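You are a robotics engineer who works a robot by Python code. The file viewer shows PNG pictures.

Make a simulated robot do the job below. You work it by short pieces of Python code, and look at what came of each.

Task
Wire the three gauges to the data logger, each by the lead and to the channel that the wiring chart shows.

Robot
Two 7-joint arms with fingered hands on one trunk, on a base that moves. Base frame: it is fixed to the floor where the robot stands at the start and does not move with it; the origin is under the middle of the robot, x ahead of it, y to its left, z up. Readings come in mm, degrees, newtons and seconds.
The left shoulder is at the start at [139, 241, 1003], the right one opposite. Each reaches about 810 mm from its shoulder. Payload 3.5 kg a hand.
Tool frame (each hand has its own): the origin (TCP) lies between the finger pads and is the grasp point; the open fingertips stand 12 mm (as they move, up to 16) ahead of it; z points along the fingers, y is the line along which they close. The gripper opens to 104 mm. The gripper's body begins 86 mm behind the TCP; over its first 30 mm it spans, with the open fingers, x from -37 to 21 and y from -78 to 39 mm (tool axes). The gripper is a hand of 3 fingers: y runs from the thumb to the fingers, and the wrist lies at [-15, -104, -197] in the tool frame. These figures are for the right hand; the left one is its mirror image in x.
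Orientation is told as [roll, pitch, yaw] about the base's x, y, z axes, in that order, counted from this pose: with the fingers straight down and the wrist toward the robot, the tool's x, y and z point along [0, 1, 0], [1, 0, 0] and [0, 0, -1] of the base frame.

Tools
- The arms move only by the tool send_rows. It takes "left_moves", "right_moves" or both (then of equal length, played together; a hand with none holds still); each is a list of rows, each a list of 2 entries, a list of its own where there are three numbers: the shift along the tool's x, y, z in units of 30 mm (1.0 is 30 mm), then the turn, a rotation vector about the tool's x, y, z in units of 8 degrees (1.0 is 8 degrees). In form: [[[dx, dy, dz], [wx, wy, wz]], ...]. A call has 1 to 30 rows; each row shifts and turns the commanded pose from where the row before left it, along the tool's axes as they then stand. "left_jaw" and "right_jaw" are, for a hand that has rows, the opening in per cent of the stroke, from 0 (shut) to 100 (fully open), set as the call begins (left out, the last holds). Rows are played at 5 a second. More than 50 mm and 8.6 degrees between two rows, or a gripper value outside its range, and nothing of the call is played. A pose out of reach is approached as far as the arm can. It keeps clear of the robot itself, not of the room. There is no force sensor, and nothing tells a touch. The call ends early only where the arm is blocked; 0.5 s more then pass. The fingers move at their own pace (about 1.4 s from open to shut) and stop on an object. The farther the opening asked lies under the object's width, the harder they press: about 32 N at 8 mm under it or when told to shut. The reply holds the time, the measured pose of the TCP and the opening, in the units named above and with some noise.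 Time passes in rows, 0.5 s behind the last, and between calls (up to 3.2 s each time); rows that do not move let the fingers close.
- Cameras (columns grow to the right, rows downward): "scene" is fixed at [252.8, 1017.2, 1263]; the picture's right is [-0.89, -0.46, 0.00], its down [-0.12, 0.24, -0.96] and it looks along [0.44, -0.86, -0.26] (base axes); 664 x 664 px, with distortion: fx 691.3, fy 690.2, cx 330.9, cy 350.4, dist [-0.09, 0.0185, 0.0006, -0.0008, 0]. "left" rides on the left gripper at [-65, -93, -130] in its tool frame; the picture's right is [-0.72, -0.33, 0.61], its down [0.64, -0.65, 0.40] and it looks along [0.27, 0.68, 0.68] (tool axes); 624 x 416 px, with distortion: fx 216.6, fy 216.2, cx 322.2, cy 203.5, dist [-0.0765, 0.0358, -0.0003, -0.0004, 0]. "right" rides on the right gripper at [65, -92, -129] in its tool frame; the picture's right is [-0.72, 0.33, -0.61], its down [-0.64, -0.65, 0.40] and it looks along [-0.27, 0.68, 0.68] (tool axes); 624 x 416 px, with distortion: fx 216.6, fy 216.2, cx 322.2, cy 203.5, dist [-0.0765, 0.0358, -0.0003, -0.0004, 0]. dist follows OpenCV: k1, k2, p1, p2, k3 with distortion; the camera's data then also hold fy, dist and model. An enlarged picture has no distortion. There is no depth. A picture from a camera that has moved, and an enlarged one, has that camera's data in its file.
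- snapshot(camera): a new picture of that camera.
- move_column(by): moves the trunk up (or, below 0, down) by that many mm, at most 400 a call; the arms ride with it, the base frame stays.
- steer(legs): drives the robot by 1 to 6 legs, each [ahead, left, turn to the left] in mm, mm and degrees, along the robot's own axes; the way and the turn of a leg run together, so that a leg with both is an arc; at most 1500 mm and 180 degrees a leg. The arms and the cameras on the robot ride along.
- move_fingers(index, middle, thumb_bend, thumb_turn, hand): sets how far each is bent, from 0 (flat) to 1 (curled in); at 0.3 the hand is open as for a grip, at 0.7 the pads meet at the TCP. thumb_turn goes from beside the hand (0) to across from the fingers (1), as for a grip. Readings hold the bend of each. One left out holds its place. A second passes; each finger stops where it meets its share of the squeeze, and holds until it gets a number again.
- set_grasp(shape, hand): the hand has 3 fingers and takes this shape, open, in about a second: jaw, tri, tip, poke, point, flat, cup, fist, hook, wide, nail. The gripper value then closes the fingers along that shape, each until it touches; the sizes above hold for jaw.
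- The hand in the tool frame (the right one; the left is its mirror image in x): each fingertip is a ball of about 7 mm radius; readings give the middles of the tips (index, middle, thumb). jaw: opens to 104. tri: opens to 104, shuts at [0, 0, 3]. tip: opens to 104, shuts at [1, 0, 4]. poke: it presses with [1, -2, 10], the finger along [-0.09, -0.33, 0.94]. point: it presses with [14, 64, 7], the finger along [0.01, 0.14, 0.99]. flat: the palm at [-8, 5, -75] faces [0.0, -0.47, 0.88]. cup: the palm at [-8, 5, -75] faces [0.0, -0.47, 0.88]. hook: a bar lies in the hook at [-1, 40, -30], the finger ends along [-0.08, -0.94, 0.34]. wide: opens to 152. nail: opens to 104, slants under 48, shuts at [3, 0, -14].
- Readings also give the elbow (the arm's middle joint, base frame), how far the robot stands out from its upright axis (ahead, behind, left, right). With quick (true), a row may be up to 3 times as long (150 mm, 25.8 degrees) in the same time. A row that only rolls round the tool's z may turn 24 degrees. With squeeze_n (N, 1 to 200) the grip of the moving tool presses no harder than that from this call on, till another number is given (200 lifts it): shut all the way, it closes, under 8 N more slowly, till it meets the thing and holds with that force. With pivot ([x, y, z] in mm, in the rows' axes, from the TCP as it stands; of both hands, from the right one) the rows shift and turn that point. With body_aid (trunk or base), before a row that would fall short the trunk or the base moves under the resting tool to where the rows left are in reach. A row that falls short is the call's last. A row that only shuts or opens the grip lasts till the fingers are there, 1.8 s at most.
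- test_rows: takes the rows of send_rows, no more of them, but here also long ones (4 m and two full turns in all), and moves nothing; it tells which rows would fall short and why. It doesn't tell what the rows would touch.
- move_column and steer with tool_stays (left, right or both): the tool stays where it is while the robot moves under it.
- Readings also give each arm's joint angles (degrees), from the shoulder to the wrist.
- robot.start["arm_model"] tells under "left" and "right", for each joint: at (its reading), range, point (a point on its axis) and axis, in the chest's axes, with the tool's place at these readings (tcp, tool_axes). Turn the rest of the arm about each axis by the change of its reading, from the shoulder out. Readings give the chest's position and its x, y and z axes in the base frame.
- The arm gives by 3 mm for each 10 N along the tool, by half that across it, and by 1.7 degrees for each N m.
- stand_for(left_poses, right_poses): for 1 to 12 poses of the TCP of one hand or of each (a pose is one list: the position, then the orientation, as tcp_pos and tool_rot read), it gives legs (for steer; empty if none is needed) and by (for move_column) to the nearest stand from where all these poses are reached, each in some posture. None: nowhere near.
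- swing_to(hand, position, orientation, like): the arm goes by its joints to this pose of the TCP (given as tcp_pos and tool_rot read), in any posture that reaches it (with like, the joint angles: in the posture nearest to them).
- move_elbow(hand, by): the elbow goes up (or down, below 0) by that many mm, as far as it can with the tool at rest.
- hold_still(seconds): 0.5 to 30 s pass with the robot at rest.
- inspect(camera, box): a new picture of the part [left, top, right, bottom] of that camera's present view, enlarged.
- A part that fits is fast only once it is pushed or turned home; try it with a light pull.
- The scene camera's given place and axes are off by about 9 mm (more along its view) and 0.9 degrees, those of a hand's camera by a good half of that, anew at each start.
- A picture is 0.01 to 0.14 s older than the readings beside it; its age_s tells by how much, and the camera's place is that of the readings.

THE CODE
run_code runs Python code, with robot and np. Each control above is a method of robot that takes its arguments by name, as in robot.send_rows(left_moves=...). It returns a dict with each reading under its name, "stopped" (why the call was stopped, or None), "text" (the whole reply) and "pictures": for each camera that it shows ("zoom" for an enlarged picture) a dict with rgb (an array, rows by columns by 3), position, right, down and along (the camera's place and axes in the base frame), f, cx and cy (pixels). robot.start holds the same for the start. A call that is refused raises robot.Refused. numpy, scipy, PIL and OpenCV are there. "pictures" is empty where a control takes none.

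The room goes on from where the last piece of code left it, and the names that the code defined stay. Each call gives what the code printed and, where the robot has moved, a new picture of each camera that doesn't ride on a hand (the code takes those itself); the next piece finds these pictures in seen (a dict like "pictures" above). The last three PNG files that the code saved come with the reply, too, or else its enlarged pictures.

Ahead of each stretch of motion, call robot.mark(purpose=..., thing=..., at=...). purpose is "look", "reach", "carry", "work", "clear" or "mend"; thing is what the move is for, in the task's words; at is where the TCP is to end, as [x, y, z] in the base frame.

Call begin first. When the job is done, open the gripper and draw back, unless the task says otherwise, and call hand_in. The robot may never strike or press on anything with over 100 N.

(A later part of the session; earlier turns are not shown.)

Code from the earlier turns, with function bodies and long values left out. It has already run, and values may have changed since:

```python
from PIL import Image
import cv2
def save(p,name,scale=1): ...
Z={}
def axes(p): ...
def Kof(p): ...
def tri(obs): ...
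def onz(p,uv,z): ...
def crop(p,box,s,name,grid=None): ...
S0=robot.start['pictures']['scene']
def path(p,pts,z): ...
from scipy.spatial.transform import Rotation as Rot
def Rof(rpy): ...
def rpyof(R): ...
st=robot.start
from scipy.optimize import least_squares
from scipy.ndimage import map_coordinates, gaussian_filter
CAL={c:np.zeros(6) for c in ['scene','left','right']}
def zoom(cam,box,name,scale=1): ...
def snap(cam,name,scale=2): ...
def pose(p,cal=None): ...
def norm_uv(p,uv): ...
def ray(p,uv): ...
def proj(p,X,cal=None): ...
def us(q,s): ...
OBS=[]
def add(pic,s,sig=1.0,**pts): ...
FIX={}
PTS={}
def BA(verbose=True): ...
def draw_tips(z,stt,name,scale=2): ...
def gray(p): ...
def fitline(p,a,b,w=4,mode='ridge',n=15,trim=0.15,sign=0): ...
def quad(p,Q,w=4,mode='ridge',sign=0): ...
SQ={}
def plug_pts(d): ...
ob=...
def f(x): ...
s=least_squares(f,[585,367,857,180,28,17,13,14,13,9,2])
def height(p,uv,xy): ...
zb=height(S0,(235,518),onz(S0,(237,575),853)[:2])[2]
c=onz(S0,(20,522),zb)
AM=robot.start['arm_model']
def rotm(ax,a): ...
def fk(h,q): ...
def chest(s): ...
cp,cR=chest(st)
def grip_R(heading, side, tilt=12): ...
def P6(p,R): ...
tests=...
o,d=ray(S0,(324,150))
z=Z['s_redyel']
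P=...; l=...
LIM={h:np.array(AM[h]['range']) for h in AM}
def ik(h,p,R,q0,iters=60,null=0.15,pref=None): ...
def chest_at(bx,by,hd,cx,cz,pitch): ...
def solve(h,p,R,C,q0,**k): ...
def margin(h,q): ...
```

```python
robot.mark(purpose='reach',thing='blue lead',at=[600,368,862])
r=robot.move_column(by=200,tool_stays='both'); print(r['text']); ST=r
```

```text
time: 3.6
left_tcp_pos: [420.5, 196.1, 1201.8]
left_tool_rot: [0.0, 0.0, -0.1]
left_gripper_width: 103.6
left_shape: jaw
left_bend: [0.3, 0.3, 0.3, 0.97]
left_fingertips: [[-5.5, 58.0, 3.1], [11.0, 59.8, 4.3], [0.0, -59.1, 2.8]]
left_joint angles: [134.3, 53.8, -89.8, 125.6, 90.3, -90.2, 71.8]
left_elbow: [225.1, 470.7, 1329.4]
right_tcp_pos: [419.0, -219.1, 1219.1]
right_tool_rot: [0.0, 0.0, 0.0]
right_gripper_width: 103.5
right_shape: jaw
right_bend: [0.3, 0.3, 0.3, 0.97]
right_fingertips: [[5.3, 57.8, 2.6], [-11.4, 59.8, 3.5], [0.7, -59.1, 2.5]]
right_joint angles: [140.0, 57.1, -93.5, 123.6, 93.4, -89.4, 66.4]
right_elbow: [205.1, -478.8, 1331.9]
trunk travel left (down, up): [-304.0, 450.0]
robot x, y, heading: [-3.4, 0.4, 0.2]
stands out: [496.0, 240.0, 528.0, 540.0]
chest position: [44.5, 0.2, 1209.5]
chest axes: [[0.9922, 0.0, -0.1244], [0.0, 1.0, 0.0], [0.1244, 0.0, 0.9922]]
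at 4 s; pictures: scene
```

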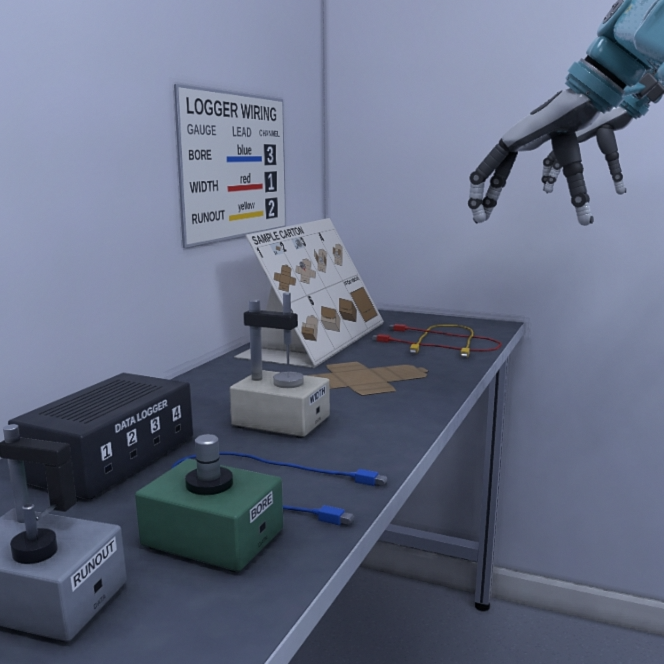

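```python
import time
def interp(p0,R0,p1,R1,n):
    rv=Rot.from_matrix(R0.T@R1).as_rotvec()
    return [(np.array(p0)+(np.array(p1)-np.array(p0))*u,R0@Rot.from_rotvec(rv*u).as_matrix()) for u in np.linspace(0,1,n+1)[1:]]
def follow(h,poses,C,q0,iters=25):
    q=np.array(q0,float); out=[]
    for p,R in poses:
        q,e,pts=solve(h,p,R,C,q,iters=iters); out.append((q.copy(),e,margin(h,q),pts))
    return out
def summ(h,out): 
    return 'err %.1f marg %.0f elbz %.0f j4min %.0f'%(max(o[1] for o in out),min(o[2] for o in out),min(o[3][3][2] for o in out),min(o[0][3] for o in out))
t0=time.time()
seqL=[([600,368,960],grip_R(182,-1,10)),([600,368,862],grip_R(182,-1,10)),([590,400,920],grip_R(137,-1,10)),([590,420,920],grip_R(92,-1,10)),([590,440,920],grip_R(47,-1,10)),([590,465,888],grip_R(3,-1,10)),([610,465,888],grip_R(3,-1,10))]
seqR=[([605,258,960],grip_R(181,1,10)),([605,258,862],grip_R(181,1,10)),([650,280,920],grip_R(226,1,10)),([700,300,920],grip_R(270,1,10)),([780,320,920],grip_R(315,1,10)),([850,332,888],grip_R(3,1,10)),([873,332,888],grip_R(3,1,10))]
for bx,by,hd in [(150,100,0),(150,200,0),(200,200,0),(150,300,0),(250,300,0),(250,400,0),(250,500,0),(280,450,0),(250,400,15),(250,400,-15)]:
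    C=chest_at(bx,by,hd,48,1209.5,7.15); s=''
    for h,seq in [('left',seqL),('right',seqR)]:
        q0,_,_=solve(h,seq[0][0],Rof([0,0,0]),C,ST[h+'_joint angles'])
        out=follow(h,seq,C,q0,40); s+=' | '+h+' '+summ(h,out)+' '+str(np.round(out[1][0]).astype(int))
    print((bx,by,hd),s)
print(time.time()-t0)
```

```text
(150, 100, 0)  | left err 0.0 marg 10 elbz 1140 j4min 91 [  94   32 -114   94   78 -102  153] | right err 1736.6 marg 0 elbz 1118 j4min 2 [  80  -23 -102    8   72 -112  142]
(150, 200, 0)  | left err 0.0 marg 11 elbz 1134 j4min 85 [  97   14 -118   85   89 -100  160] | right err 186.1 marg 0 elbz 1119 j4min 11 [  79  -23  -98   17   67 -111  138]
(200, 200, 0)  | left err 0.0 marg 1 elbz 1152 j4min 98 [  99   15 -121   98   92  -97  171] | right err 112.2 marg 0 elbz 1113 j4min 30 [  83  -23 -106   46   85 -112  159]
(150, 300, 0)  | left err 0.0 marg 12 elbz 1124 j4min 68 [  94   -4 -117   68   95 -102  160] | right err 112.6 marg 6 elbz 1140 j4min 8 [  92   -9 -114   62   91 -104  156]
(250, 300, 0)  | left err 73.2 marg 0 elbz 1137 j4min 94 [ 111  -12 -135   94  117  -80  172] | right err 20.8 marg 0 elbz 1117 j4min 23 [ 106  -12 -129   89  111  -87  172]
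(250, 400, 0)  | left err 21.7 marg 0 elbz 1115 j4min 71 [  97  -21 -122   71  111  -97  172] | right err 33.4 marg 0 elbz 1109 j4min 44 [ 108    6 -131  106  101  -85  172]
(250, 500, 0)  | left err 206.8 marg 0 elbz 1102 j4min 37 [  77  -23 -101   37   80 -115  166] | right err 1.4 marg 0 elbz 1107 j4min 46 [  95   33 -118  117   80 -103  172]
(280, 450, 0)  | left err 57.6 marg 0 elbz 1106 j4min 62 [  89  -23 -114   62  103 -106  172] | right err 64.9 marg 0 elbz 1100 j4min 62 [ 105   17 -130  118   92  -89  172]
(250, 400, 15)  | left err 146.6 marg 0 elbz 1108 j4min 52 [  78  -23 -103   52   78 -115  163] | right err 123.6 marg 0 elbz 1109 j4min 74 [ 121    7 -147  122  110  -62  172]
(250, 400, -15)  | left err 113.3 marg 0 elbz 1132 j4min 90 [ 117  -19 -145   90  138  -71  172] | right err 52.0 marg 0 elbz 1152 j4min 2 [  97   -6 -119   90   92  -99  166]
4.144625663757324
at 4 s; pictures: none, as the robot has not moved
```

```python
a=zoom('left',[385,50,525,140],'l_card2',0); b=zoom('right',[225,120,320,215],'r_card2',0)
for h,p,p0 in [('left',a,Z['l_card']),('right',b,Z['r_card'])]:
    for s_,pp in ((st,p0),(ST,p)):
        R=Rof(s_[h+'_tool_rot']); print(h,np.round(R.T@(pp['position']-np.array(s_[h+'_tcp_pos'])),2).tolist(),np.round(Rot.from_matrix(R.T@axes(pp)).as_rotvec(degrees=True),2).tolist())
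    names=['c1','c2','c3','c5','c7','c10']
    u0=proj(p0,[PTS[n] for n in names]); u1=proj(p,[PTS[n] for n in names])
    g0=np.uint8(gray(p0)); g1=np.uint8(gray(p))
    v,ok,_=cv2.calcOpticalFlowPyrLK(g0,g1,u0.astype(np.float32),None,winSize=(21,21))
    print(np.round(u1-u0,2).tolist()); print(np.round(v-u0,2).tolist(), p['f'])
```

```text
left [-64.96, -91.19, -129.1] [-38.89, -47.93, -134.41]
left [-66.46, -92.98, -129.3] [-39.04, -47.93, -134.47]
[[-0.52, -0.45], [-0.54, -0.42], [-0.31, -0.54], [0.24, -0.88], [-0.17, -0.57], [-0.27, -0.56]]
[[0.28, -1.78], [0.37, -1.97], [0.17, -2.2], [0.27, -2.27], [0.66, -2.51], [0.05, -1.75]] 912.8
right [65.9, -90.78, -128.96] [-38.8, 47.78, 134.51]
right [63.7, -93.1, -129.4] [-38.77, 47.97, 134.4]
[[0.64, 0.75], [0.47, 0.5], [0.29, 0.56], [0.03, 0.77], [0.09, 0.32], [0.63, 1.07]]
[[1.09, -0.12], [-4.65, -27.29], [94.45, 4.44], [-0.27, -1.11], [40.41, -70.22], [1.3, 0.04]] 921.0
at 4 s; pictures: 046_zoom.png, 047_zoom.png
```

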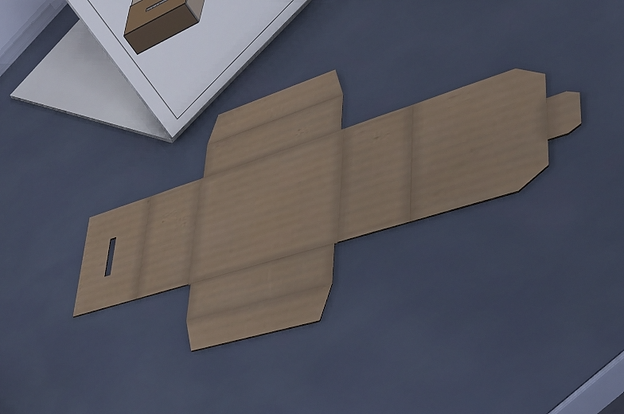

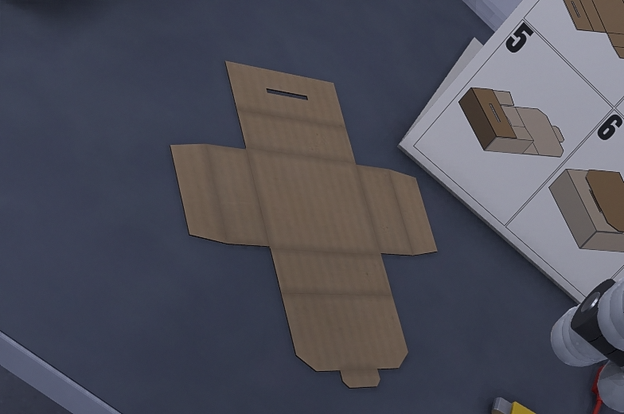

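```python
CAMOFF={'left':np.array([-65.3,-92.4,-129.3]),'right':np.array([65.0,-92.2,-129.2])}
EST={}
def meas(s,h):
    p=np.array(s[h+'_tcp_pos'],float); R=Rof(s[h+'_tool_rot']); return p,R
def base_chest(s):
    cp,cR=chest(s); return cp,cR
def show(s,hs=('left','right')):
    print('t',s['time'],'stopped',s['stopped'],'base',s['robot x, y, heading'],'chest',s['chest position'],'out',s['stands out'])
    for h in hs: print(h,s[h+'_tcp_pos'],s[h+'_tool_rot'],'w',s[h+'_gripper_width'],'q',s[h+'_joint angles'],'elb',s[h+'_elbow'],'tips',s[h+'_fingertips'])
    extra=[l for l in s['text'].split('\n') if not any(l.startswith(k) for k in ['time','left_','right_','trunk travel','robot x','stands out','chest '])]
    if extra: print(extra)
def took(s,reset=('left','right')):
    global ST; ST=s
    for h in reset: EST[h]=meas(s,h)
    return s
r=took(robot.steer(legs=[[143,280,0]])); print(r['text'])
snap('left','l1'); snap('right','r1');
```

```text
time: 6.0
left_tcp_pos: [561.1, 480.5, 1202.1]
left_tool_rot: [0.0, 0.0, 0.0]
left_gripper_width: 103.6
left_shape: jaw
left_bend: [0.3, 0.3, 0.3, 0.97]
left_fingertips: [[-5.5, 58.0, 3.1], [11.0, 59.8, 4.3], [0.0, -59.1, 2.8]]
left_joint angles: [134.3, 53.7, -89.7, 125.5, 90.3, -90.3, 71.8]
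left_elbow: [364.6, 748.8, 1329.4]
right_tcp_pos: [560.0, 63.4, 1219.1]
right_tool_rot: [0.0, -0.1, 0.1]
right_gripper_width: 103.5
right_shape: jaw
right_bend: [0.3, 0.3, 0.3, 0.97]
right_fingertips: [[5.3, 57.8, 2.6], [-11.4, 59.8, 3.5], [0.7, -59.1, 2.5]]
right_joint angles: [140.1, 57.1, -93.5, 123.5, 93.5, -89.5, 66.4]
right_elbow: [347.7, -197.3, 1334.4]
trunk travel left (down, up): [-304.0, 450.0]
robot x, y, heading: [140.8, 282.6, 0.1]
stands out: [496.0, 240.0, 528.0, 540.0]
chest position: [185.5, 282.0, 1209.4]
chest axes: [[0.9922, 0.0016, -0.1247], [-0.0016, 1.0, -0.0005], [0.1247, 0.0007, 0.9922]]
at 6 s; pictures: scene, l1.png, r1.png
```

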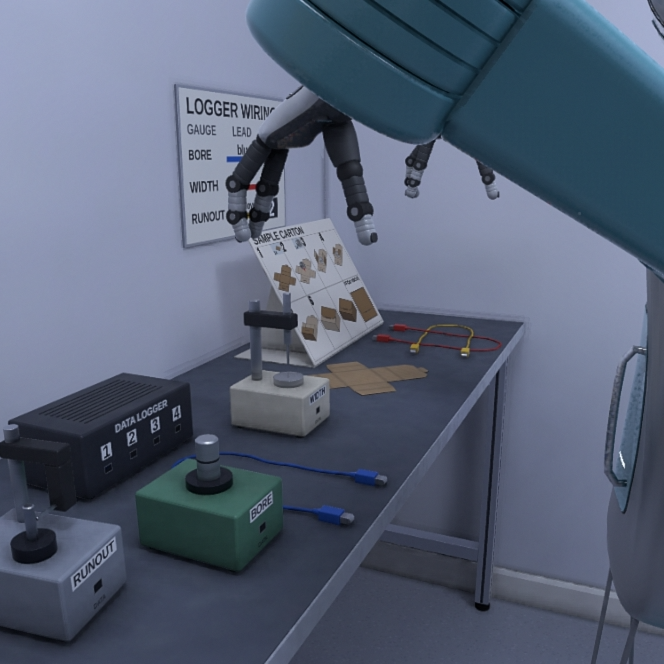

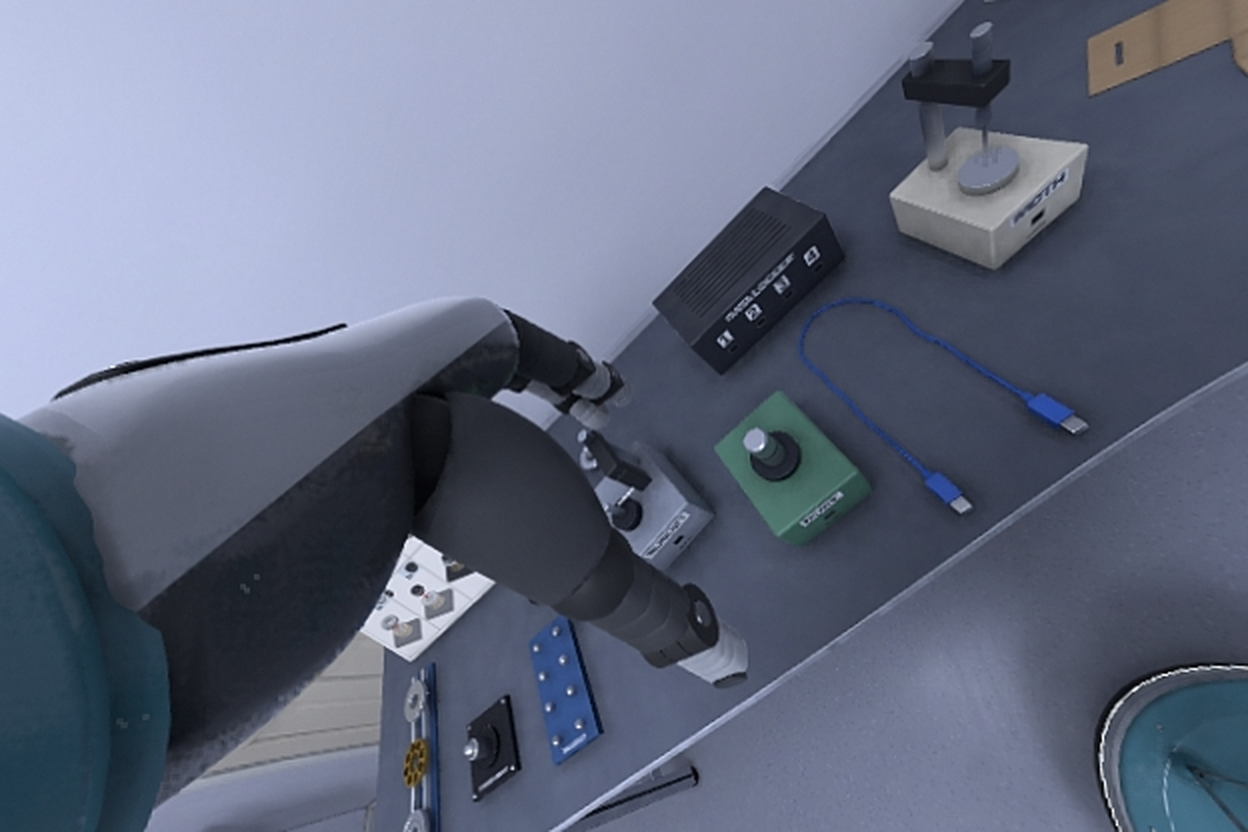

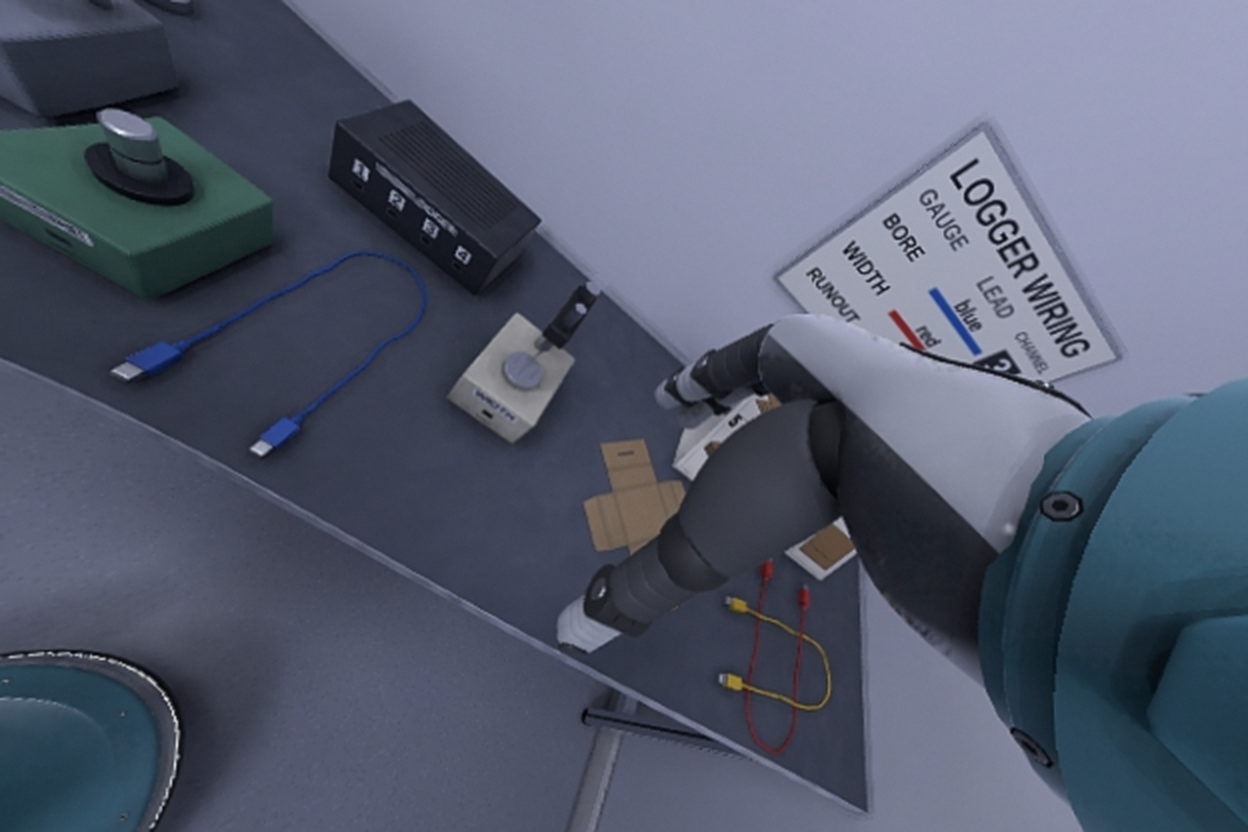

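```python
import os,glob
SHOT=[0]
def full(cam):
    p=robot.snapshot(camera=cam)['pictures'][cam]; p['cam']=cam; p['shot']=(cam,ST['time']); return p
def zoom(cam,box,name,scale=1):
    z=robot.inspect(camera=cam,box=[int(round(b)) for b in box])['pictures']['zoom']; z['cam']=cam; z['shot']=(cam,ST['time']); Z[name]=z
    if scale: save(z,name+'.png',scale)
    return z
for k,p in Z.items():
    if 'shot' not in p: p['shot']=(p['cam'],0.0 if k not in('l_card2','r_card2','l1','r1') else (3.6 if '2' in k[-1] else 6.0))
FULL={}
def curfull(cam):
    k=(cam,ST['time'])
    if k not in FULL: FULL[k]=full(cam)
    return FULL[k]
def zat(cam,X,name,k=6,scale=1):
    p=curfull(cam); u,v=proj(p,X)[0]; H,W=p['rgb'].shape[:2]; w,h=W/k,H/k
    x0=np.clip(u-w/2,0,W-w); y0=np.clip(v-h/2,0,H-h)
    return zoom(cam,[x0,y0,x0+w,y0+h],name,scale)
def onplane(p,uv,c,n):
    o,d=ray(p,uv); return o+d*((np.array(c)-o)@n)/(d@n)
def hv(a): return np.array([np.cos(np.radians(a)),np.sin(np.radians(a)),0])
FACE={'C':([892.4,332.9,882],3.15),'B':([628.9,465.8,882],3.25),'R':([708,629.2,882],12),'W':([747,121.7,882],3)}
LAB={'L1':('s_log',[(119,341),(173,313),(180,388),(127,417)],'C'),'L2':('s_log',[(263,265),(312,240),(317,311),(269,337)],'C'),
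'L3':('s_log',[(394,195),(439,172),(443,241),(399,265)],'C'),'L4':('s_log',[(514,133),(555,111),(558,177),(518,199)],'C'),
'LB':('s_bore',[(334,275),(457,168),(458,236),(337,346)],'B'),'LR':('s_run',[(231,316),(476,89),(483,161),(241,393)],'R'),'LW':('s_width',[(467,280),(554,219),(555,271),(469,335)],'W')}
for n,(pic,Q,fc) in LAB.items():
    Q2=quad(Z[pic],Q,2,'edge',sign=1); print(n,np.round(Q2-np.array(Q),1).tolist())
    for i,q in enumerate(Q2):
        PTS[n+'_%d'%i]=onplane(Z[pic],q,FACE[fc][0],hv(FACE[fc][1])); OBS.append((n+'_%d'%i,pic,tuple(q),0.5))
def overlay(p,polys,name,scale=2,cols=None,box=None):
    im=np.asarray(p['rgb']).astype(np.uint8); off=np.zeros(2)
    if box is not None: im=im[box[1]:box[3],box[0]:box[2]]; off=np.array(box[:2])
    im=cv2.resize(im,None,fx=scale,fy=scale,interpolation=cv2.INTER_CUBIC)
    for i,Q in enumerate(polys):
        uv=(np.array(Q)-off+.5)*scale-.5
        if np.abs(uv).max()<1e4: cv2.polylines(im,[np.round(uv*16).astype(np.int32)],len(uv)>2,(255,60,0) if cols is None else cols[i],1,cv2.LINE_AA,4)
    if name: Image.fromarray(im).save(name+'.png')
    return im
def labels_in(name,ns,w=4):
    p=Z[name]; polys=[];cols=[]; H,W=p['rgb'].shape[:2]; res={}
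    for n in ns:
        Q=proj(p,[PTS[n+'_%d'%i] for i in range(4)])
        if Q.min()<5 or Q[:,0].max()>W-5 or Q[:,1].max()>H-5: continue
        Q2=quad(p,Q,w,'edge',sign=1); polys+=[Q,Q2]; cols+=[(255,0,0),(0,255,0)]; res[n]=Q2
        print(name,n,np.round(Q2-Q,1).tolist())
    return res,overlay(p,polys,None,1,cols)
ims=[];TMP={}
for cam,nm,X,ns in [('left','l1_log',[892,358,900],['L1','L2','L3','L4']),('left','l1_B',FACE['B'][0],['LB']),('left','l1_R',FACE['R'][0],['LR']),('left','l1_W',FACE['W'][0],['LW']),
                    ('right','r1_log',[892,358,900],['L1','L2','L3','L4']),('right','r1_W',FACE['W'][0],['LW'])]:
    zat(cam,X,nm,6 if 'log' in nm else 7,0); TMP[nm],im=labels_in(nm,ns); ims.append(im)
Image.fromarray(np.vstack([np.hstack(ims[i:i+2]) for i in (0,2,4)])).save('m.png')
```

```text
L1 [[-0.4, 0.2], [-0.5, -0.4], [-0.0, -0.8], [-0.5, -0.0]]
L2 [[-0.2, -0.3], [-0.3, -1.1], [1.1, -0.7], [0.5, 0.3]]
L3 [[-0.3, 0.4], [-0.6, -0.2], [0.6, -0.6], [0.4, -0.1]]
L4 [[-1.0, -0.8], [-1.2, -0.5], [0.4, -0.6], [-0.0, -0.1]]
LB [[-0.3, 0.3], [-1.1, -1.0], [0.1, -1.3], [-0.2, 0.3]]
LR [[-0.5, -1.8], [-0.6, -0.4], [-0.2, 0.4], [-0.6, 0.5]]
LW [[-0.2, 3.2], [0.1, 0.2], [-0.5, -2.7], [-1.5, -0.4]]
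l1_log L1 [[5.7, -0.2], [5.7, -0.3], [5.8, -0.2], [5.7, -0.3]]
l1_log L2 [[5.9, -0.5], [5.8, -0.7], [-0.1, -8.3], [7.2, 1.1]]
l1_log L3 [[6.1, -1.0], [5.8, -0.8], [5.9, -1.0], [5.9, -0.9]]
l1_log L4 [[6.2, -1.3], [5.9, -1.2], [6.0, -1.1], [5.9, -1.2]]
l1_B LB [[8.6, 0.8], [3.2, 5.1], [5.7, -5.0], [2.2, -1.3]]
l1_R LR [[-1.2, 1.0], [1.3, -2.2], [3.4, -2.7], [1.3, -3.1]]
l1_W LW [[0.7, 7.4], [-1.3, 7.4], [3.9, 5.6], [0.4, -4.0]]
r1_log L1 [[0.5, 3.7], [0.7, 3.7], [0.6, 3.7], [0.5, 3.7]]
r1_log L2 [[0.9, 3.8], [1.1, 3.7], [4.2, -6.1], [0.4, 6.5]]
r1_log L3 [[1.3, 3.7], [1.4, 3.7], [1.4, 3.7], [1.3, 3.8]]
r1_log L4 [[1.6, 3.8], [1.7, 3.6], [1.6, 3.7], [1.5, 3.6]]
r1_W LW [[-2.0, 3.9], [-0.5, 2.9], [-1.2, 2.4], [-1.6, 4.1]]
at 6 s; pictures: m.png
```

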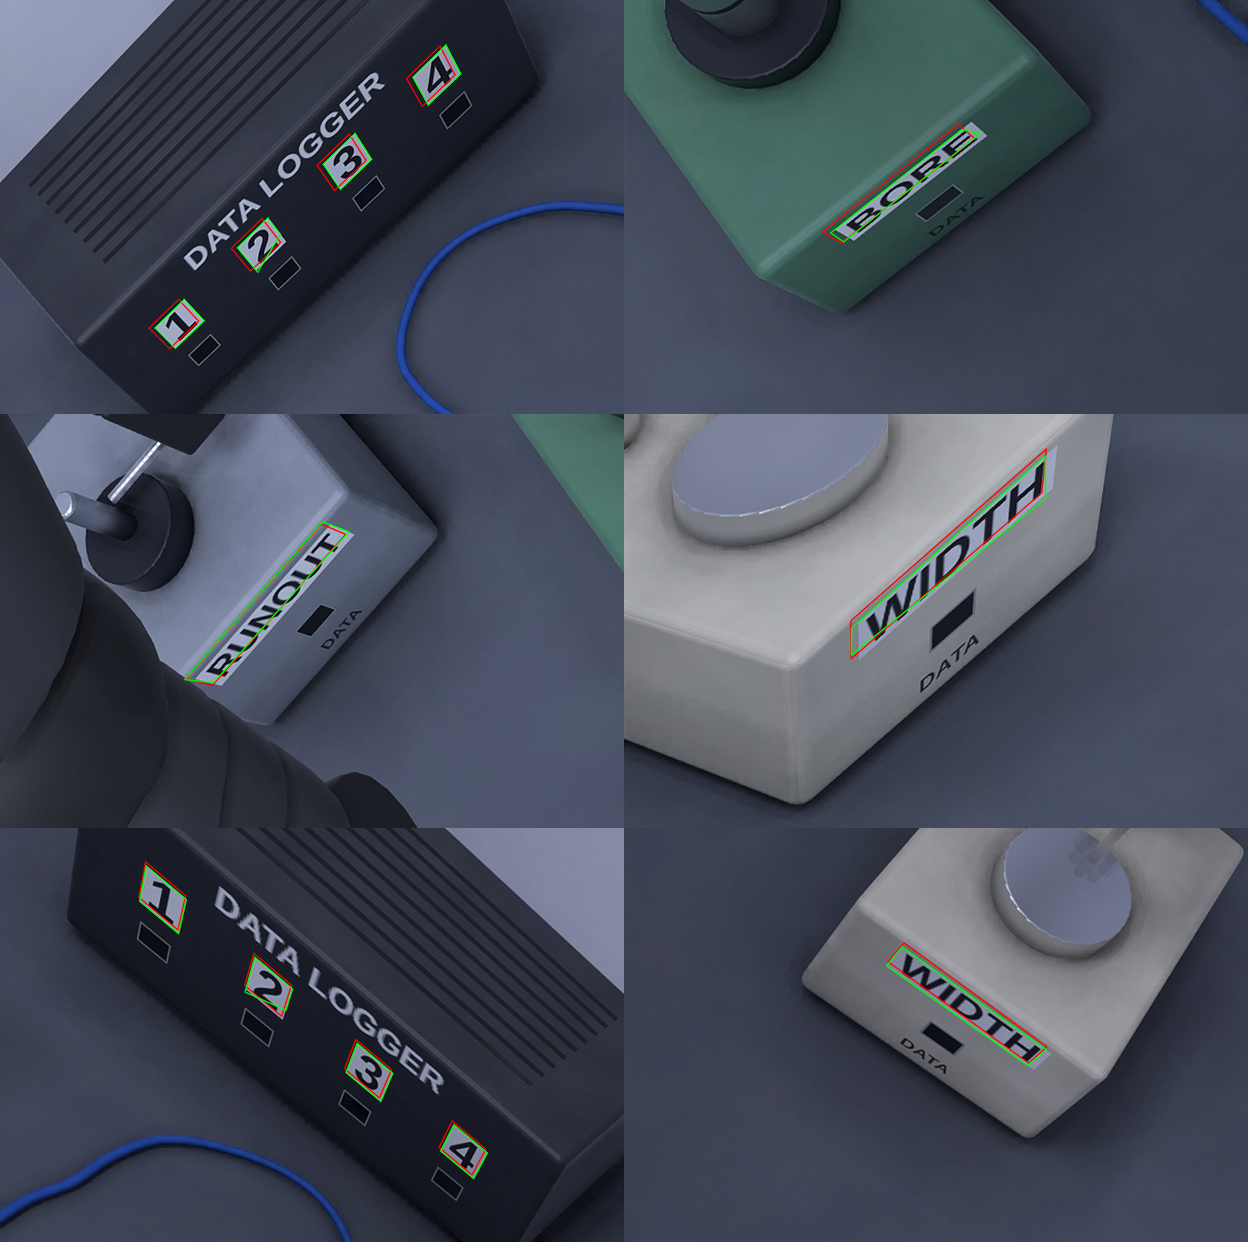

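```python
OBS[:]=[o for o in OBS if not o[0].startswith('L') and o[0] not in('W','C2','C3','C4')]
def qc(Q):
    H=lambda q:np.r_[q,1]; x=np.cross(np.cross(H(Q[0]),H(Q[2])),np.cross(H(Q[1]),H(Q[3]))); return x[:2]/x[2]
SQ['W']=('s_width',quad(Z['s_width'],[(504,350),(523,336),(523,366),(504.5,380)],2,'edge',sign=-1))
YAW={'C1':3.15,'C2':3.15,'C3':3.15,'C4':3.15,'B':3.25,'R':12,'W':3}
for n,(pic,Q) in SQ.items():
    c=qc(Q); OBS.append((n,pic,tuple(c),0.4)); PTS[n]=onz(Z[pic],c,882)
RES=0.2
def rectify(p,c,yaw,ur,vr,res=RES,color=False):
    u=np.arange(ur[0],ur[1]+1e-6,res); v=np.arange(vr[1],vr[0]-1e-6,-res); U,V=np.meshgrid(u,v)
    X=np.array(c)+U.reshape(-1,1)*hv(yaw-90)+V.reshape(-1,1)*np.array([0,0,1.])
    uv=proj(p,X).reshape(U.shape+(2,)).astype(np.float32)
    src=np.asarray(p['rgb']).astype(np.float32); 
    if not color: src=src.mean(2)
    return cv2.remap(src,uv[...,0],uv[...,1],cv2.INTER_CUBIC,borderMode=cv2.BORDER_REPLICATE)
def hp(a): return cv2.GaussianBlur(a,(0,0),1.5)-cv2.GaussianBlur(a,(0,0),10)
WIN={n:((-14,14),(-9,30)) if n[0]=='C' else ((-34,34),(-20,30)) for n in SQ}
TPL={n:(SQ[n][0],qc(SQ[n][1])) for n in SQ}
def template(n,ur,vr):
    pic,uv=TPL[n]; p=Z[pic]; c=onplane(p,uv,PTS[n],hv(YAW[n])); return rectify(p,c,YAW[n],ur,vr)
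def match(p,n,srch=14,win=None):
    ur,vr=win or WIN[n]; T=hp(template(n,ur,vr)); c=PTS[n]
    I=hp(rectify(p,c,YAW[n],(ur[0]-srch,ur[1]+srch),(vr[0]-srch,vr[1]+srch)))
    m=cv2.matchTemplate(I,T,cv2.TM_CCOEFF_NORMED); j,i=np.unravel_index(m.argmax(),m.shape)
    if not(0<i<m.shape[1]-1 and 0<j<m.shape[0]-1): return None,0,None
    sp=lambda a,b,c:0.5*(a-c)/(a-2*b+c)
    du=(i+sp(*m[j,i-1:i+2]))*RES-srch; dv=srch-(j+sp(*m[j-1:j+2,i]))*RES
    return proj(p,c+du*hv(YAW[n]-90)+[0,0,dv])[0],m.max(),(round(du,2),round(dv,2))
def addm(pic,ns,srch=14,thr=0.55,**k):
    for n in ns:
        uv,sc,d=match(Z[pic],n,srch,**k); print(pic,n,round(float(sc),2),d)
        if sc>thr:
            OBS[:]=[o for o in OBS if not(o[0]==n and o[1]==pic)]; OBS.append((n,pic,tuple(uv),0.5))
zat('right',PTS['B'],'r1_B',5,0)
for pic,ns in [('l1_log',['C1','C2','C3','C4']),('r1_log',['C1','C2','C3','C4']),('l1_B',['B']),('r1_B',['B']),('l1_R',['R']),('l1_W',['W']),('r1_W',['W']),('l_width',['W','C4']),('r_width',['W','C3','C4'])]: addm(pic,ns,20 if pic[-1] in 'BR' else 12)
# bundle adjustment with per-shot pose noise
SH={}
def pose(p,cal=None,sh=None):
    c=(CAL if cal is None else cal)[p['cam']]
    c=c+(SH if sh is None else sh).get(p.get('shot'),0)
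    if '_A' not in p: p['_A']=axes(p)
    A=p['_A']
    return np.array(p['position'])+A@c[:3], A@Rot.from_rotvec(np.radians(c[3:])).as_matrix()
def proj(p,X,cal=None,sh=None):
    o,A=pose(p,cal,sh); c=(np.atleast_2d(np.array(X,float))-o)@A
    x=c[:,0]/c[:,2]; y=c[:,1]/c[:,2]
    d=p.get('dist',None)
    if d is not None and np.any(d):
        r2=x*x+y*y; k=1+d[0]*r2+d[1]*r2*r2
        x,y=x*k+2*d[2]*x*y+d[3]*(r2+2*x*x), y*k+d[2]*(r2+2*y*y)+2*d[3]*x*y
    return np.stack([p['f']*x+p['cx'],p.get('fy',p['f'])*y+p['cy']],1)
SAMEZ=[['c%d'%i for i in range(1,12)],['C1','C2','C3','C4'],['B','R','W']]
def BA(verbose=True):
    names=sorted({o[0] for o in OBS if o[0] not in FIX})
    names=[n for n in names if len({Z[o[1]]['shot'] for o in OBS if o[0]==n})>1]
    X0=[tri([(Z[o[1]],o[2]) for o in OBS if o[0]==n])[0] for n in names]
    ob=[o for o in OBS if o[0] in FIX or o[0] in names]
    cams=['scene','left','right']
    shots=sorted({Z[o[1]]['shot'] for o in ob if Z[o[1]]['cam']!='scene'}); ns=len(shots)
    sig=dict(scene=[5,5,15,.6,.6,.6],left=[3,3,10,.35,.35,.35],right=[3,3,10,.35,.35,.35])
    bypic={}
    for o in ob: bypic.setdefault(o[1],[]).append(o)
    def f(x,det=False):
        cal={c:x[6*i:6*i+6] for i,c in enumerate(cams)}
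        sh=dict(zip(shots,x[18:18+6*ns].reshape(-1,6)))
        P=dict(zip(names,x[18+6*ns:].reshape(-1,3))); P.update(FIX)
        r=[];D=[]
        for pic,os_ in bypic.items():
            e=proj(Z[pic],[P[o[0]] for o in os_],cal,sh)-np.array([o[2] for o in os_])
            r.append((e/np.array([o[3] for o in os_])[:,None]).ravel())
            if det: D+=[(o[0],pic,ee) for o,ee in zip(os_,e)]
        for c in cams: r.append(cal[c]/sig[c])
        for k in shots: r.append(sh[k]/[.7,.7,.7,.06,.06,.06])
        for g in SAMEZ:
            zz=np.array([P[n][2] for n in g if n in P]); r.append((zz-zz.mean())/0.2)
        return D if det else np.concatenate(r)
    s=least_squares(f,np.concatenate([CAL[c] for c in cams]+[SH.get(k,np.zeros(6)) for k in shots]+X0),loss='soft_l1',f_scale=2,x_scale='jac')
    for i,c in enumerate(cams): CAL[c]=s.x[6*i:6*i+6].copy()
    SH.update(dict(zip(shots,s.x[18:18+6*ns].reshape(-1,6))))
    PTS.update(dict(zip(names,s.x[18+6*ns:].reshape(-1,3))))
    cov=np.linalg.inv(s.jac.T@s.jac); sd=np.sqrt(np.diag(cov))
    if verbose:
        for i,c in enumerate(cams): print(c,np.round(CAL[c],2).tolist(),np.round(sd[6*i:6*i+6],2).tolist())
        D=f(s.x,True); print('rms',np.sqrt(np.mean([d[2]**2 for d in D])))
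        print([(d[0],d[1],np.round(d[2],1).tolist()) for d in D if np.linalg.norm(d[2])>1.5])
        print({k:np.round(v,2).tolist() for k,v in list(SH.items())[-8:]})
    return dict(zip(names,sd[18+6*ns:].reshape(-1,3)))
sd=BA()
for n in ['c1','c7','W','B','R','C1','C2','C3','C4','bRt','bRb','bLt','bLb']: print(n,PTS[n],sd.get(n))
Image.fromarray(np.uint8(np.clip(np.hstack([template(n,(-34,34),(-20,30)) for n in ['B','R','W','C3']]),0,255))).save('m.png')
```

```text
l1_log C1 0.98 (np.float64(1.95), np.float64(-2.47))
l1_log C2 0.98 (np.float64(2.08), np.float64(-2.38))
l1_log C3 0.99 (np.float64(2.24), np.float64(-2.21))
l1_log C4 0.98 (np.float64(2.32), np.float64(-2.09))
r1_log C1 0.98 (np.float64(0.57), np.float64(-1.48))
r1_log C2 0.98 (np.float64(0.78), np.float64(-1.41))
r1_log C3 0.98 (np.float64(1.03), np.float64(-1.31))
r1_log C4 0.98 (np.float64(1.19), np.float64(-1.24))
l1_B B 0.97 (np.float64(2.75), np.float64(-4.37))
r1_B B 0.96 (np.float64(0.69), np.float64(-3.36))
l1_R R 0.97 (np.float64(1.08), np.float64(-4.35))
l1_W W 0.92 (np.float64(3.35), np.float64(-2.11))
r1_W W 0.74 (np.float64(2.75), np.float64(-1.63))
l_width W 0.77 (np.float64(1.27), np.float64(0.07))
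l_width C4 0.97 (np.float64(0.35), np.float64(0.4))
r_width W 0.65 (np.float64(1.42), np.float64(-0.6))
r_width C3 0.96 (np.float64(-0.03), np.float64(-0.21))
r_width C4 0.96 (np.float64(0.1), np.float64(-0.2))
scene [-2.8, -3.69, 4.92, -0.3, -0.17, 0.36] [1.94, 1.09, 3.58, 0.06, 0.12, 0.1]
left [0.31, -0.82, 2.78, -0.17, 0.41, 0.34] [1.79, 1.94, 1.03, 0.15, 0.12, 0.1]
right [-1.11, -1.04, -13.94, -0.19, 0.14, -0.61] [2.02, 1.53, 1.5, 0.13, 0.11, 0.11]
rms 0.5459044791403942
[('lm', 's_hands', [-2.1, 0.4]), ('li', 's_hands', [-1.6, 1.1]), ('ri', 's_hands', [4.8, -3.3])]
{('left', 0.0): [0.26, 0.07, 0.15, -0.02, 0.01, -0.02], ('left', 6.0): [-0.24, -0.12, -0.13, 0.02, -0.0, 0.03], ('right', 0.0): [0.05, 0.03, -0.34, 0.01, 0.0, -0.01], ('right', 6.0): [-0.11, -0.09, 0.28, -0.01, 0.0, -0.01]}
c1 [749.9 -53.3 852.5] [1.5 2.5 1.5]
c7 [ 684.2 -202.2  852.6] [1.5 2.6 1.5]
W [745.3 121.3 883.4] [1.4 2.4 1.4]
B [628.3 462.5 883.3] [1.4 2.5 1.4]
R [706.6 625.4 883.4] [1.7 2.8 1.4]
C1 [884.3 430.5 883.7] [1.9 2.7 1.6]
C2 [887.1 380.7 883.7] [1.8 2.6 1.6]
C3 [889.9 330.9 883.7] [1.8 2.6 1.6]
C4 [892.8 281.  883.7] [1.8 2.6 1.6]
bRt [572.9 256.3 859. ] [1.3 2.5 1.5]
bRb [623.8 257.2 858.4] [1.3 2.4 1.5]
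bLt [568.1 365.7 859. ] [1.4 2.5 1.5]
bLb [619.8 366.7 858.4] [1.4 2.6 1.5]
at 6 s; pictures: m.png
```

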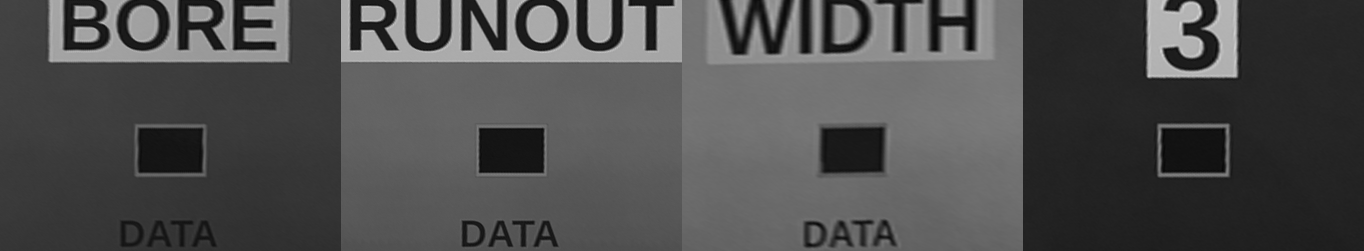

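```python
for n,pics in [('W',['l1_W','r1_W','l_width']),('B',['l1_B','r1_B']),('R',['l1_R'])]:
    y0=YAW[n]; sc=[]
    ys=np.arange(y0-4,y0+4.1,0.5)
    for y in ys:
        YAW[n]=y; sc.append(np.mean([match(Z[p],n,4)[1] for p in pics]))
    i=int(np.argmax(sc)); a,b,c=sc[i-1:i+2]; YAW[n]=ys[i]+0.25*(a-c)/(a-2*b+c); print(n,YAW[n],max(sc))
d=PTS['C1']-PTS['C4']; print(np.degrees(np.arctan2(d[1],d[0]))-90)
for n in ['C1','C2','C3','C4']: YAW[n]=np.degrees(np.arctan2(d[1],d[0]))-90
for pic in ['l1_W','r1_W','l_width','r_width']: addm(pic,['W'],6)
DIM=np.array([28,16,13.6,13.2,11.5,7.8,2.3]); RB=1.2
def plug_edges(d):
    L,W,H,l,w,h,c=d; E=[]; r=RB
    cen=np.array([-L/2,0,0]); hs=np.array([L/2-r,W/2-r,H/2-r]); I=np.eye(3)
    for a in range(3):
        b,e=[k for k in range(3) if k!=a]
        for s in(1,-1):
            for t in(1,-1):
                m=cen+s*hs[b]*I[b]+t*hs[e]*I[e]; E.append(('body',m-hs[a]*I[a],m+hs[a]*I[a],s*I[b],t*I[e]))
    P=plug_pts(d)
    for t,tn in((1,'t'),(-1,'b')):
        nc=np.array([1,0,t])/2**.5
        for s,sn in((1,'l'),(-1,'r')):
            E.append(('nose',P['n'+tn+sn],P['c'+tn+sn],t*I[2],s*I[1])); E.append(('nose',P['c'+tn+sn],P['t'+tn+sn],nc,s*I[1]))
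        E.append(('nose',P['c'+tn+'l'],P['c'+tn+'r'],t*I[2],nc)); E.append(('nose',P['t'+tn+'l'],P['t'+tn+'r'],I[0],nc))
    for s,sn in((1,'l'),(-1,'r')): E.append(('nose',P['tt'+sn],P['tb'+sn],I[0],s*I[1]))
    return E
def hitbox(o,X,lo,hi,both=False):
    D=X-o; D=np.where(np.abs(D)<1e-9,1e-9,D); t0=(np.array(lo)-o)/D; t1=(np.array(hi)-o)/D
    a=np.minimum(t0,t1).max(1); b=np.maximum(t0,t1).min(1)
    return (a<b)&((a<1)|both)
def hitcaps(o,X,caps):
    hit=np.zeros(len(X),bool)
    for a,b,r in caps:
        for u in np.linspace(0,1,max(2,int(np.linalg.norm(b-a)/3))):
            c=a+(b-a)*u; D=X-o; L=np.linalg.norm(D,axis=1); t=np.clip(D@(c-o)/L,0,L)
            hit|=np.linalg.norm(o+D*(t/L)[:,None]-c,axis=1)<r
    return hit
def samples(p,pos,R,d,caps=(),xmax=99,step=0.8,sel=None):
    o=R.T@(pose(p)[0]-pos); L,W,H,l,w,h,c=d; out=[]
    for k,(kind,a,b,n1,n2) in enumerate(plug_edges(d)):
        v=o-(a+b)/2; v/=np.linalg.norm(v); f1,f2=n1@v>0,n2@v>0
        if not(f1 or f2) or (kind=='body' and f1 and f2): continue
        if kind=='nose' and f1 and f2 and min(n1@v,n2@v)<0.15: continue
        t=(b-a)/np.linalg.norm(b-a); n=np.cross(t,v); 
        if np.linalg.norm(n)<0.15: continue
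        n/=np.linalg.norm(n); n*=np.sign(n@(n1+n2)+1e-9)
        m=max(2,int(np.linalg.norm(b-a)/step)); U=np.linspace(0,1,m+2)[1:-1]
        X=a+(b-a)*U[:,None]+(RB*n if kind=='body' else 0)
        ok=X[:,0]<xmax
        if kind=='body':
            ok&=~hitbox(o,X,(0,-w/2-.5,-h/2-.5),(l,w/2+.5,h/2+.5))
            ok&=~hitbox(o,X,(-L-30,-4.7,-4.7),(-L-.1,4.7,4.7),True)
        else: ok&=~hitbox(o,X,(-L,-W/2-.3,-H/2-.3),(-0.01,W/2+.3,H/2+.3))
        if len(caps): ok&=~hitcaps(pose(p)[0],pos+X@R.T,caps)
        for u in U[ok]: out.append((k,u,n,kind))
    return out
def spts(S,d):
    E=plug_edges(d); return np.array([E[k][1]+(E[k][2]-E[k][1])*u+(RB*n if kind=='body' else 0) for k,u,n,kind in S]), np.array([(E[k][2]-E[k][1])/np.linalg.norm(E[k][2]-E[k][1]) for k,u,n,kind in S])
def chroma(p,col):
    key='_c'+col
    if key not in p:
        a=np.asarray(p['rgb'],float); r,g,b=a[...,0],a[...,1],a[...,2]
        p[key]=gaussian_filter({'blue':b-1.35*r-0.1*g,'red':r-(g+b)/2,'yellow':(r+g)/2-b}[col],0.8)
    return p[key]
def findedges(p,pos,R,d,col,wmm,caps=(),xmax=99):
    S=samples(p,pos,R,d,caps,xmax)
    if not S: return []
    X,T=spts(S,d); Xw=pos+X@R.T; uv=proj(p,Xw); tv=proj(p,Xw+T@R.T)-uv; nv=proj(p,Xw+np.array([s[2] for s in S])@R.T)-uv
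    tv/=np.linalg.norm(tv,axis=1)[:,None]; nn=np.stack([-tv[:,1],tv[:,0]],1); k=(nn*nv).sum(1); nn*=np.sign(k)[:,None]; k=np.abs(k)
    H,W=p['rgb'].shape[:2]; res=[]
    for i,s_ in enumerate(S):
        w=max(1.5,wmm*k[i]); s=np.linspace(-w-1,w+1,int(w*8)+9); q=uv[i]+s[:,None]*nn[i]
        if q.min()<2 or q[:,0].max()>W-3 or q[:,1].max()>H-3: continue
        g=chroma(p,col) if s_[3]=='body' else gray(p)
        v=np.mean([map_coordinates(g,[(q+a*tv[i])[:,1],(q+a*tv[i])[:,0]],order=3,prefilter=False) for a in(-1,0,1)],0)
        gr=np.gradient(v,s); gr=-gr if s_[3]=='body' else np.abs(gr)
        gw=gr*np.exp(-0.5*(s/w)**2); j=np.argmax(gw)
        while 0<j<len(s)-1 and max(gr[j-1],gr[j+1])>gr[j]: j+=1 if gr[j+1]>gr[j-1] else -1
        if not 0<j<len(s)-1 or gr[j]<(3 if s_[3]=='body' else 1.8): continue
        ds=0.5*(gr[j-1]-gr[j+1])/(gr[j-1]-2*gr[j]+gr[j+1]-1e-9)*(s[1]-s[0])
        res.append((s_,uv[i]+(s[j]+ds)*nn[i],nn[i],k[i]))
    return res
def fitplug(pics,pos,R,col,caps=(),xmax=99,wmm=(3,2,1,.7,.5),prior=(5,5,5,5,5,5),dims=False,flat=False,quiet=False):
    global DIM
    pos0=np.array(pos,float);R0=R.copy(); x=np.zeros(13); D0=DIM.copy()
    if flat: prior=(prior[0],prior[1],prior[2],0.3,0.3,prior[5])
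    un=lambda x:(pos0+R0@x[:3],R0@Rot.from_rotvec(np.radians(x[3:6])).as_matrix(),D0+x[6:])
    for w in wmm:
        pos,R,d=un(x); F=[(Z[n],findedges(Z[n],pos,R,d,col,w,caps,xmax)) for n in pics]; F=[f_ for f_ in F if f_[1]]
        def f(y):
            pos,R,d=un(np.r_[y,np.zeros(13-len(y))]); r=[]
            for p,fe in F:
                X,_=spts([e[0] for e in fe],d); uv=proj(p,pos+X@R.T)
                r.append(((uv-np.array([e[1] for e in fe]))*np.array([e[2] for e in fe])).sum(1)/np.array([e[3] for e in fe])/0.25)
            r.append(y[:6]/np.array(prior)); r.append(y[6:]/2)
            return np.concatenate(r)
        s=least_squares(f,x[:13 if dims else 6],loss='cauchy',f_scale=max(1,w*1.5)); x[:len(s.x)]=s.x
    pos,R,d=un(x)
    if dims: DIM=d
    e=Rot.from_matrix(R).as_euler('xyz',degrees=True)
    if not quiet: print('plug',np.round(pos,2).tolist(),'roll,pitch,head',np.round(e,2).tolist(),'n',[len(f_[1]) for f_ in F],'med',round(np.median(np.abs(s.fun))*.25,3),'sd',np.round(np.sqrt(np.diag(np.linalg.pinv(s.jac.T@s.jac)))[:6],2).tolist())
    return pos,R
def plugview(pics,pos,R,name='m',caps=(),half=26,size=440,extra=(),xmax=99):
    ims=[]
    for n in pics:
        p=Z[n]; c=pos+R@np.array([-6,0,0]); uv=proj(p,c)[0]; o,A=pose(p); k=p['f']/((c-o)@A[:,2]); k=max(k,np.linalg.norm(proj(p,c+R[:,0])[0]-uv)); s=size/(2*half*k)
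        M=np.array([[s,0,size/2-s*uv[0]],[0,s,size/2-s*uv[1]]]); im=cv2.warpAffine(np.asarray(p['rgb']).astype(np.uint8),M,(size,size),flags=cv2.INTER_CUBIC)
        im=np.uint8(255*(im/255.)**0.7)
        S=samples(p,pos,R,DIM,caps,xmax)
        if S:
            for q in proj(p,pos+spts(S,DIM)[0]@R.T)*s+M[:,2]: cv2.circle(im,tuple(np.round(q*16).astype(int)),14,(0,255,0),-1,cv2.LINE_AA,4)
        for Q in extra: cv2.polylines(im,[np.round((proj(p,Q)*s+M[:,2])*16).astype(np.int32)],True,(255,0,255),1,cv2.LINE_AA,4)
        ims.append(im)
    im=np.hstack(ims)
    if name: Image.fromarray(im).save(name+'.png')
    return im
def Rh(h): return rotm([0,0,1],np.radians(h))
for nm,X in [('bL',[590,366,859]),('bR',[595,257,859])]:
    zat('left',X,'l1_'+nm,8,0); zat('right',X,'r1_'+nm,8,0); zat('scene',X,'s1_'+nm,8,0)
bL=fitplug(['s1_bL','l1_bL','r1_bL'],[581.3,366,859],Rh(182),'blue',flat=True,dims=True); print(np.round(DIM,2).tolist())
bR=fitplug(['s1_bR','l1_bR','r1_bR'],[586,256.5,859],Rh(181),'blue',flat=True,dims=True); print(np.round(DIM,2).tolist())
Image.fromarray(np.vstack([plugview(['s1_bL','l1_bL','r1_bL'],*bL,None),plugview(['s1_bR','l1_bR','r1_bR'],*bR,None)])).save('m.png')
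```

```text
W 4.136122703552246 0.9758852
B 3.290334578603506 0.97268915
R 11.95830088481307 0.98277456
3.256968233549614
l1_W W 0.99 (np.float64(0.01), np.float64(-0.01))
r1_W W 0.98 (np.float64(0.22), np.float64(-0.11))
l_width W 0.97 (np.float64(0.05), np.float64(0.06))
r_width W 0.97 (np.float64(0.22), np.float64(-0.23))
plug [581.42, 365.42, 858.4] roll,pitch,head [0.24, 0.06, -177.54] n [155, 161, 171] med 0.044 sd [0.09, 0.03, 0.03, 0.3, 0.13, 0.1]
[27.59, 15.69, 13.57, 11.31, 11.65, 8.05, 0.01]
plug [586.06, 255.75, 858.43] roll,pitch,head [0.13, 0.03, -177.58] n [158, 163, 183] med 0.064 sd [0.09, 0.02, 0.03, 0.23, 0.13, 0.09]
[27.45, 15.73, 13.59, 11.3, 11.65, 8.06, -0.0]
at 6 s; pictures: m.png
```

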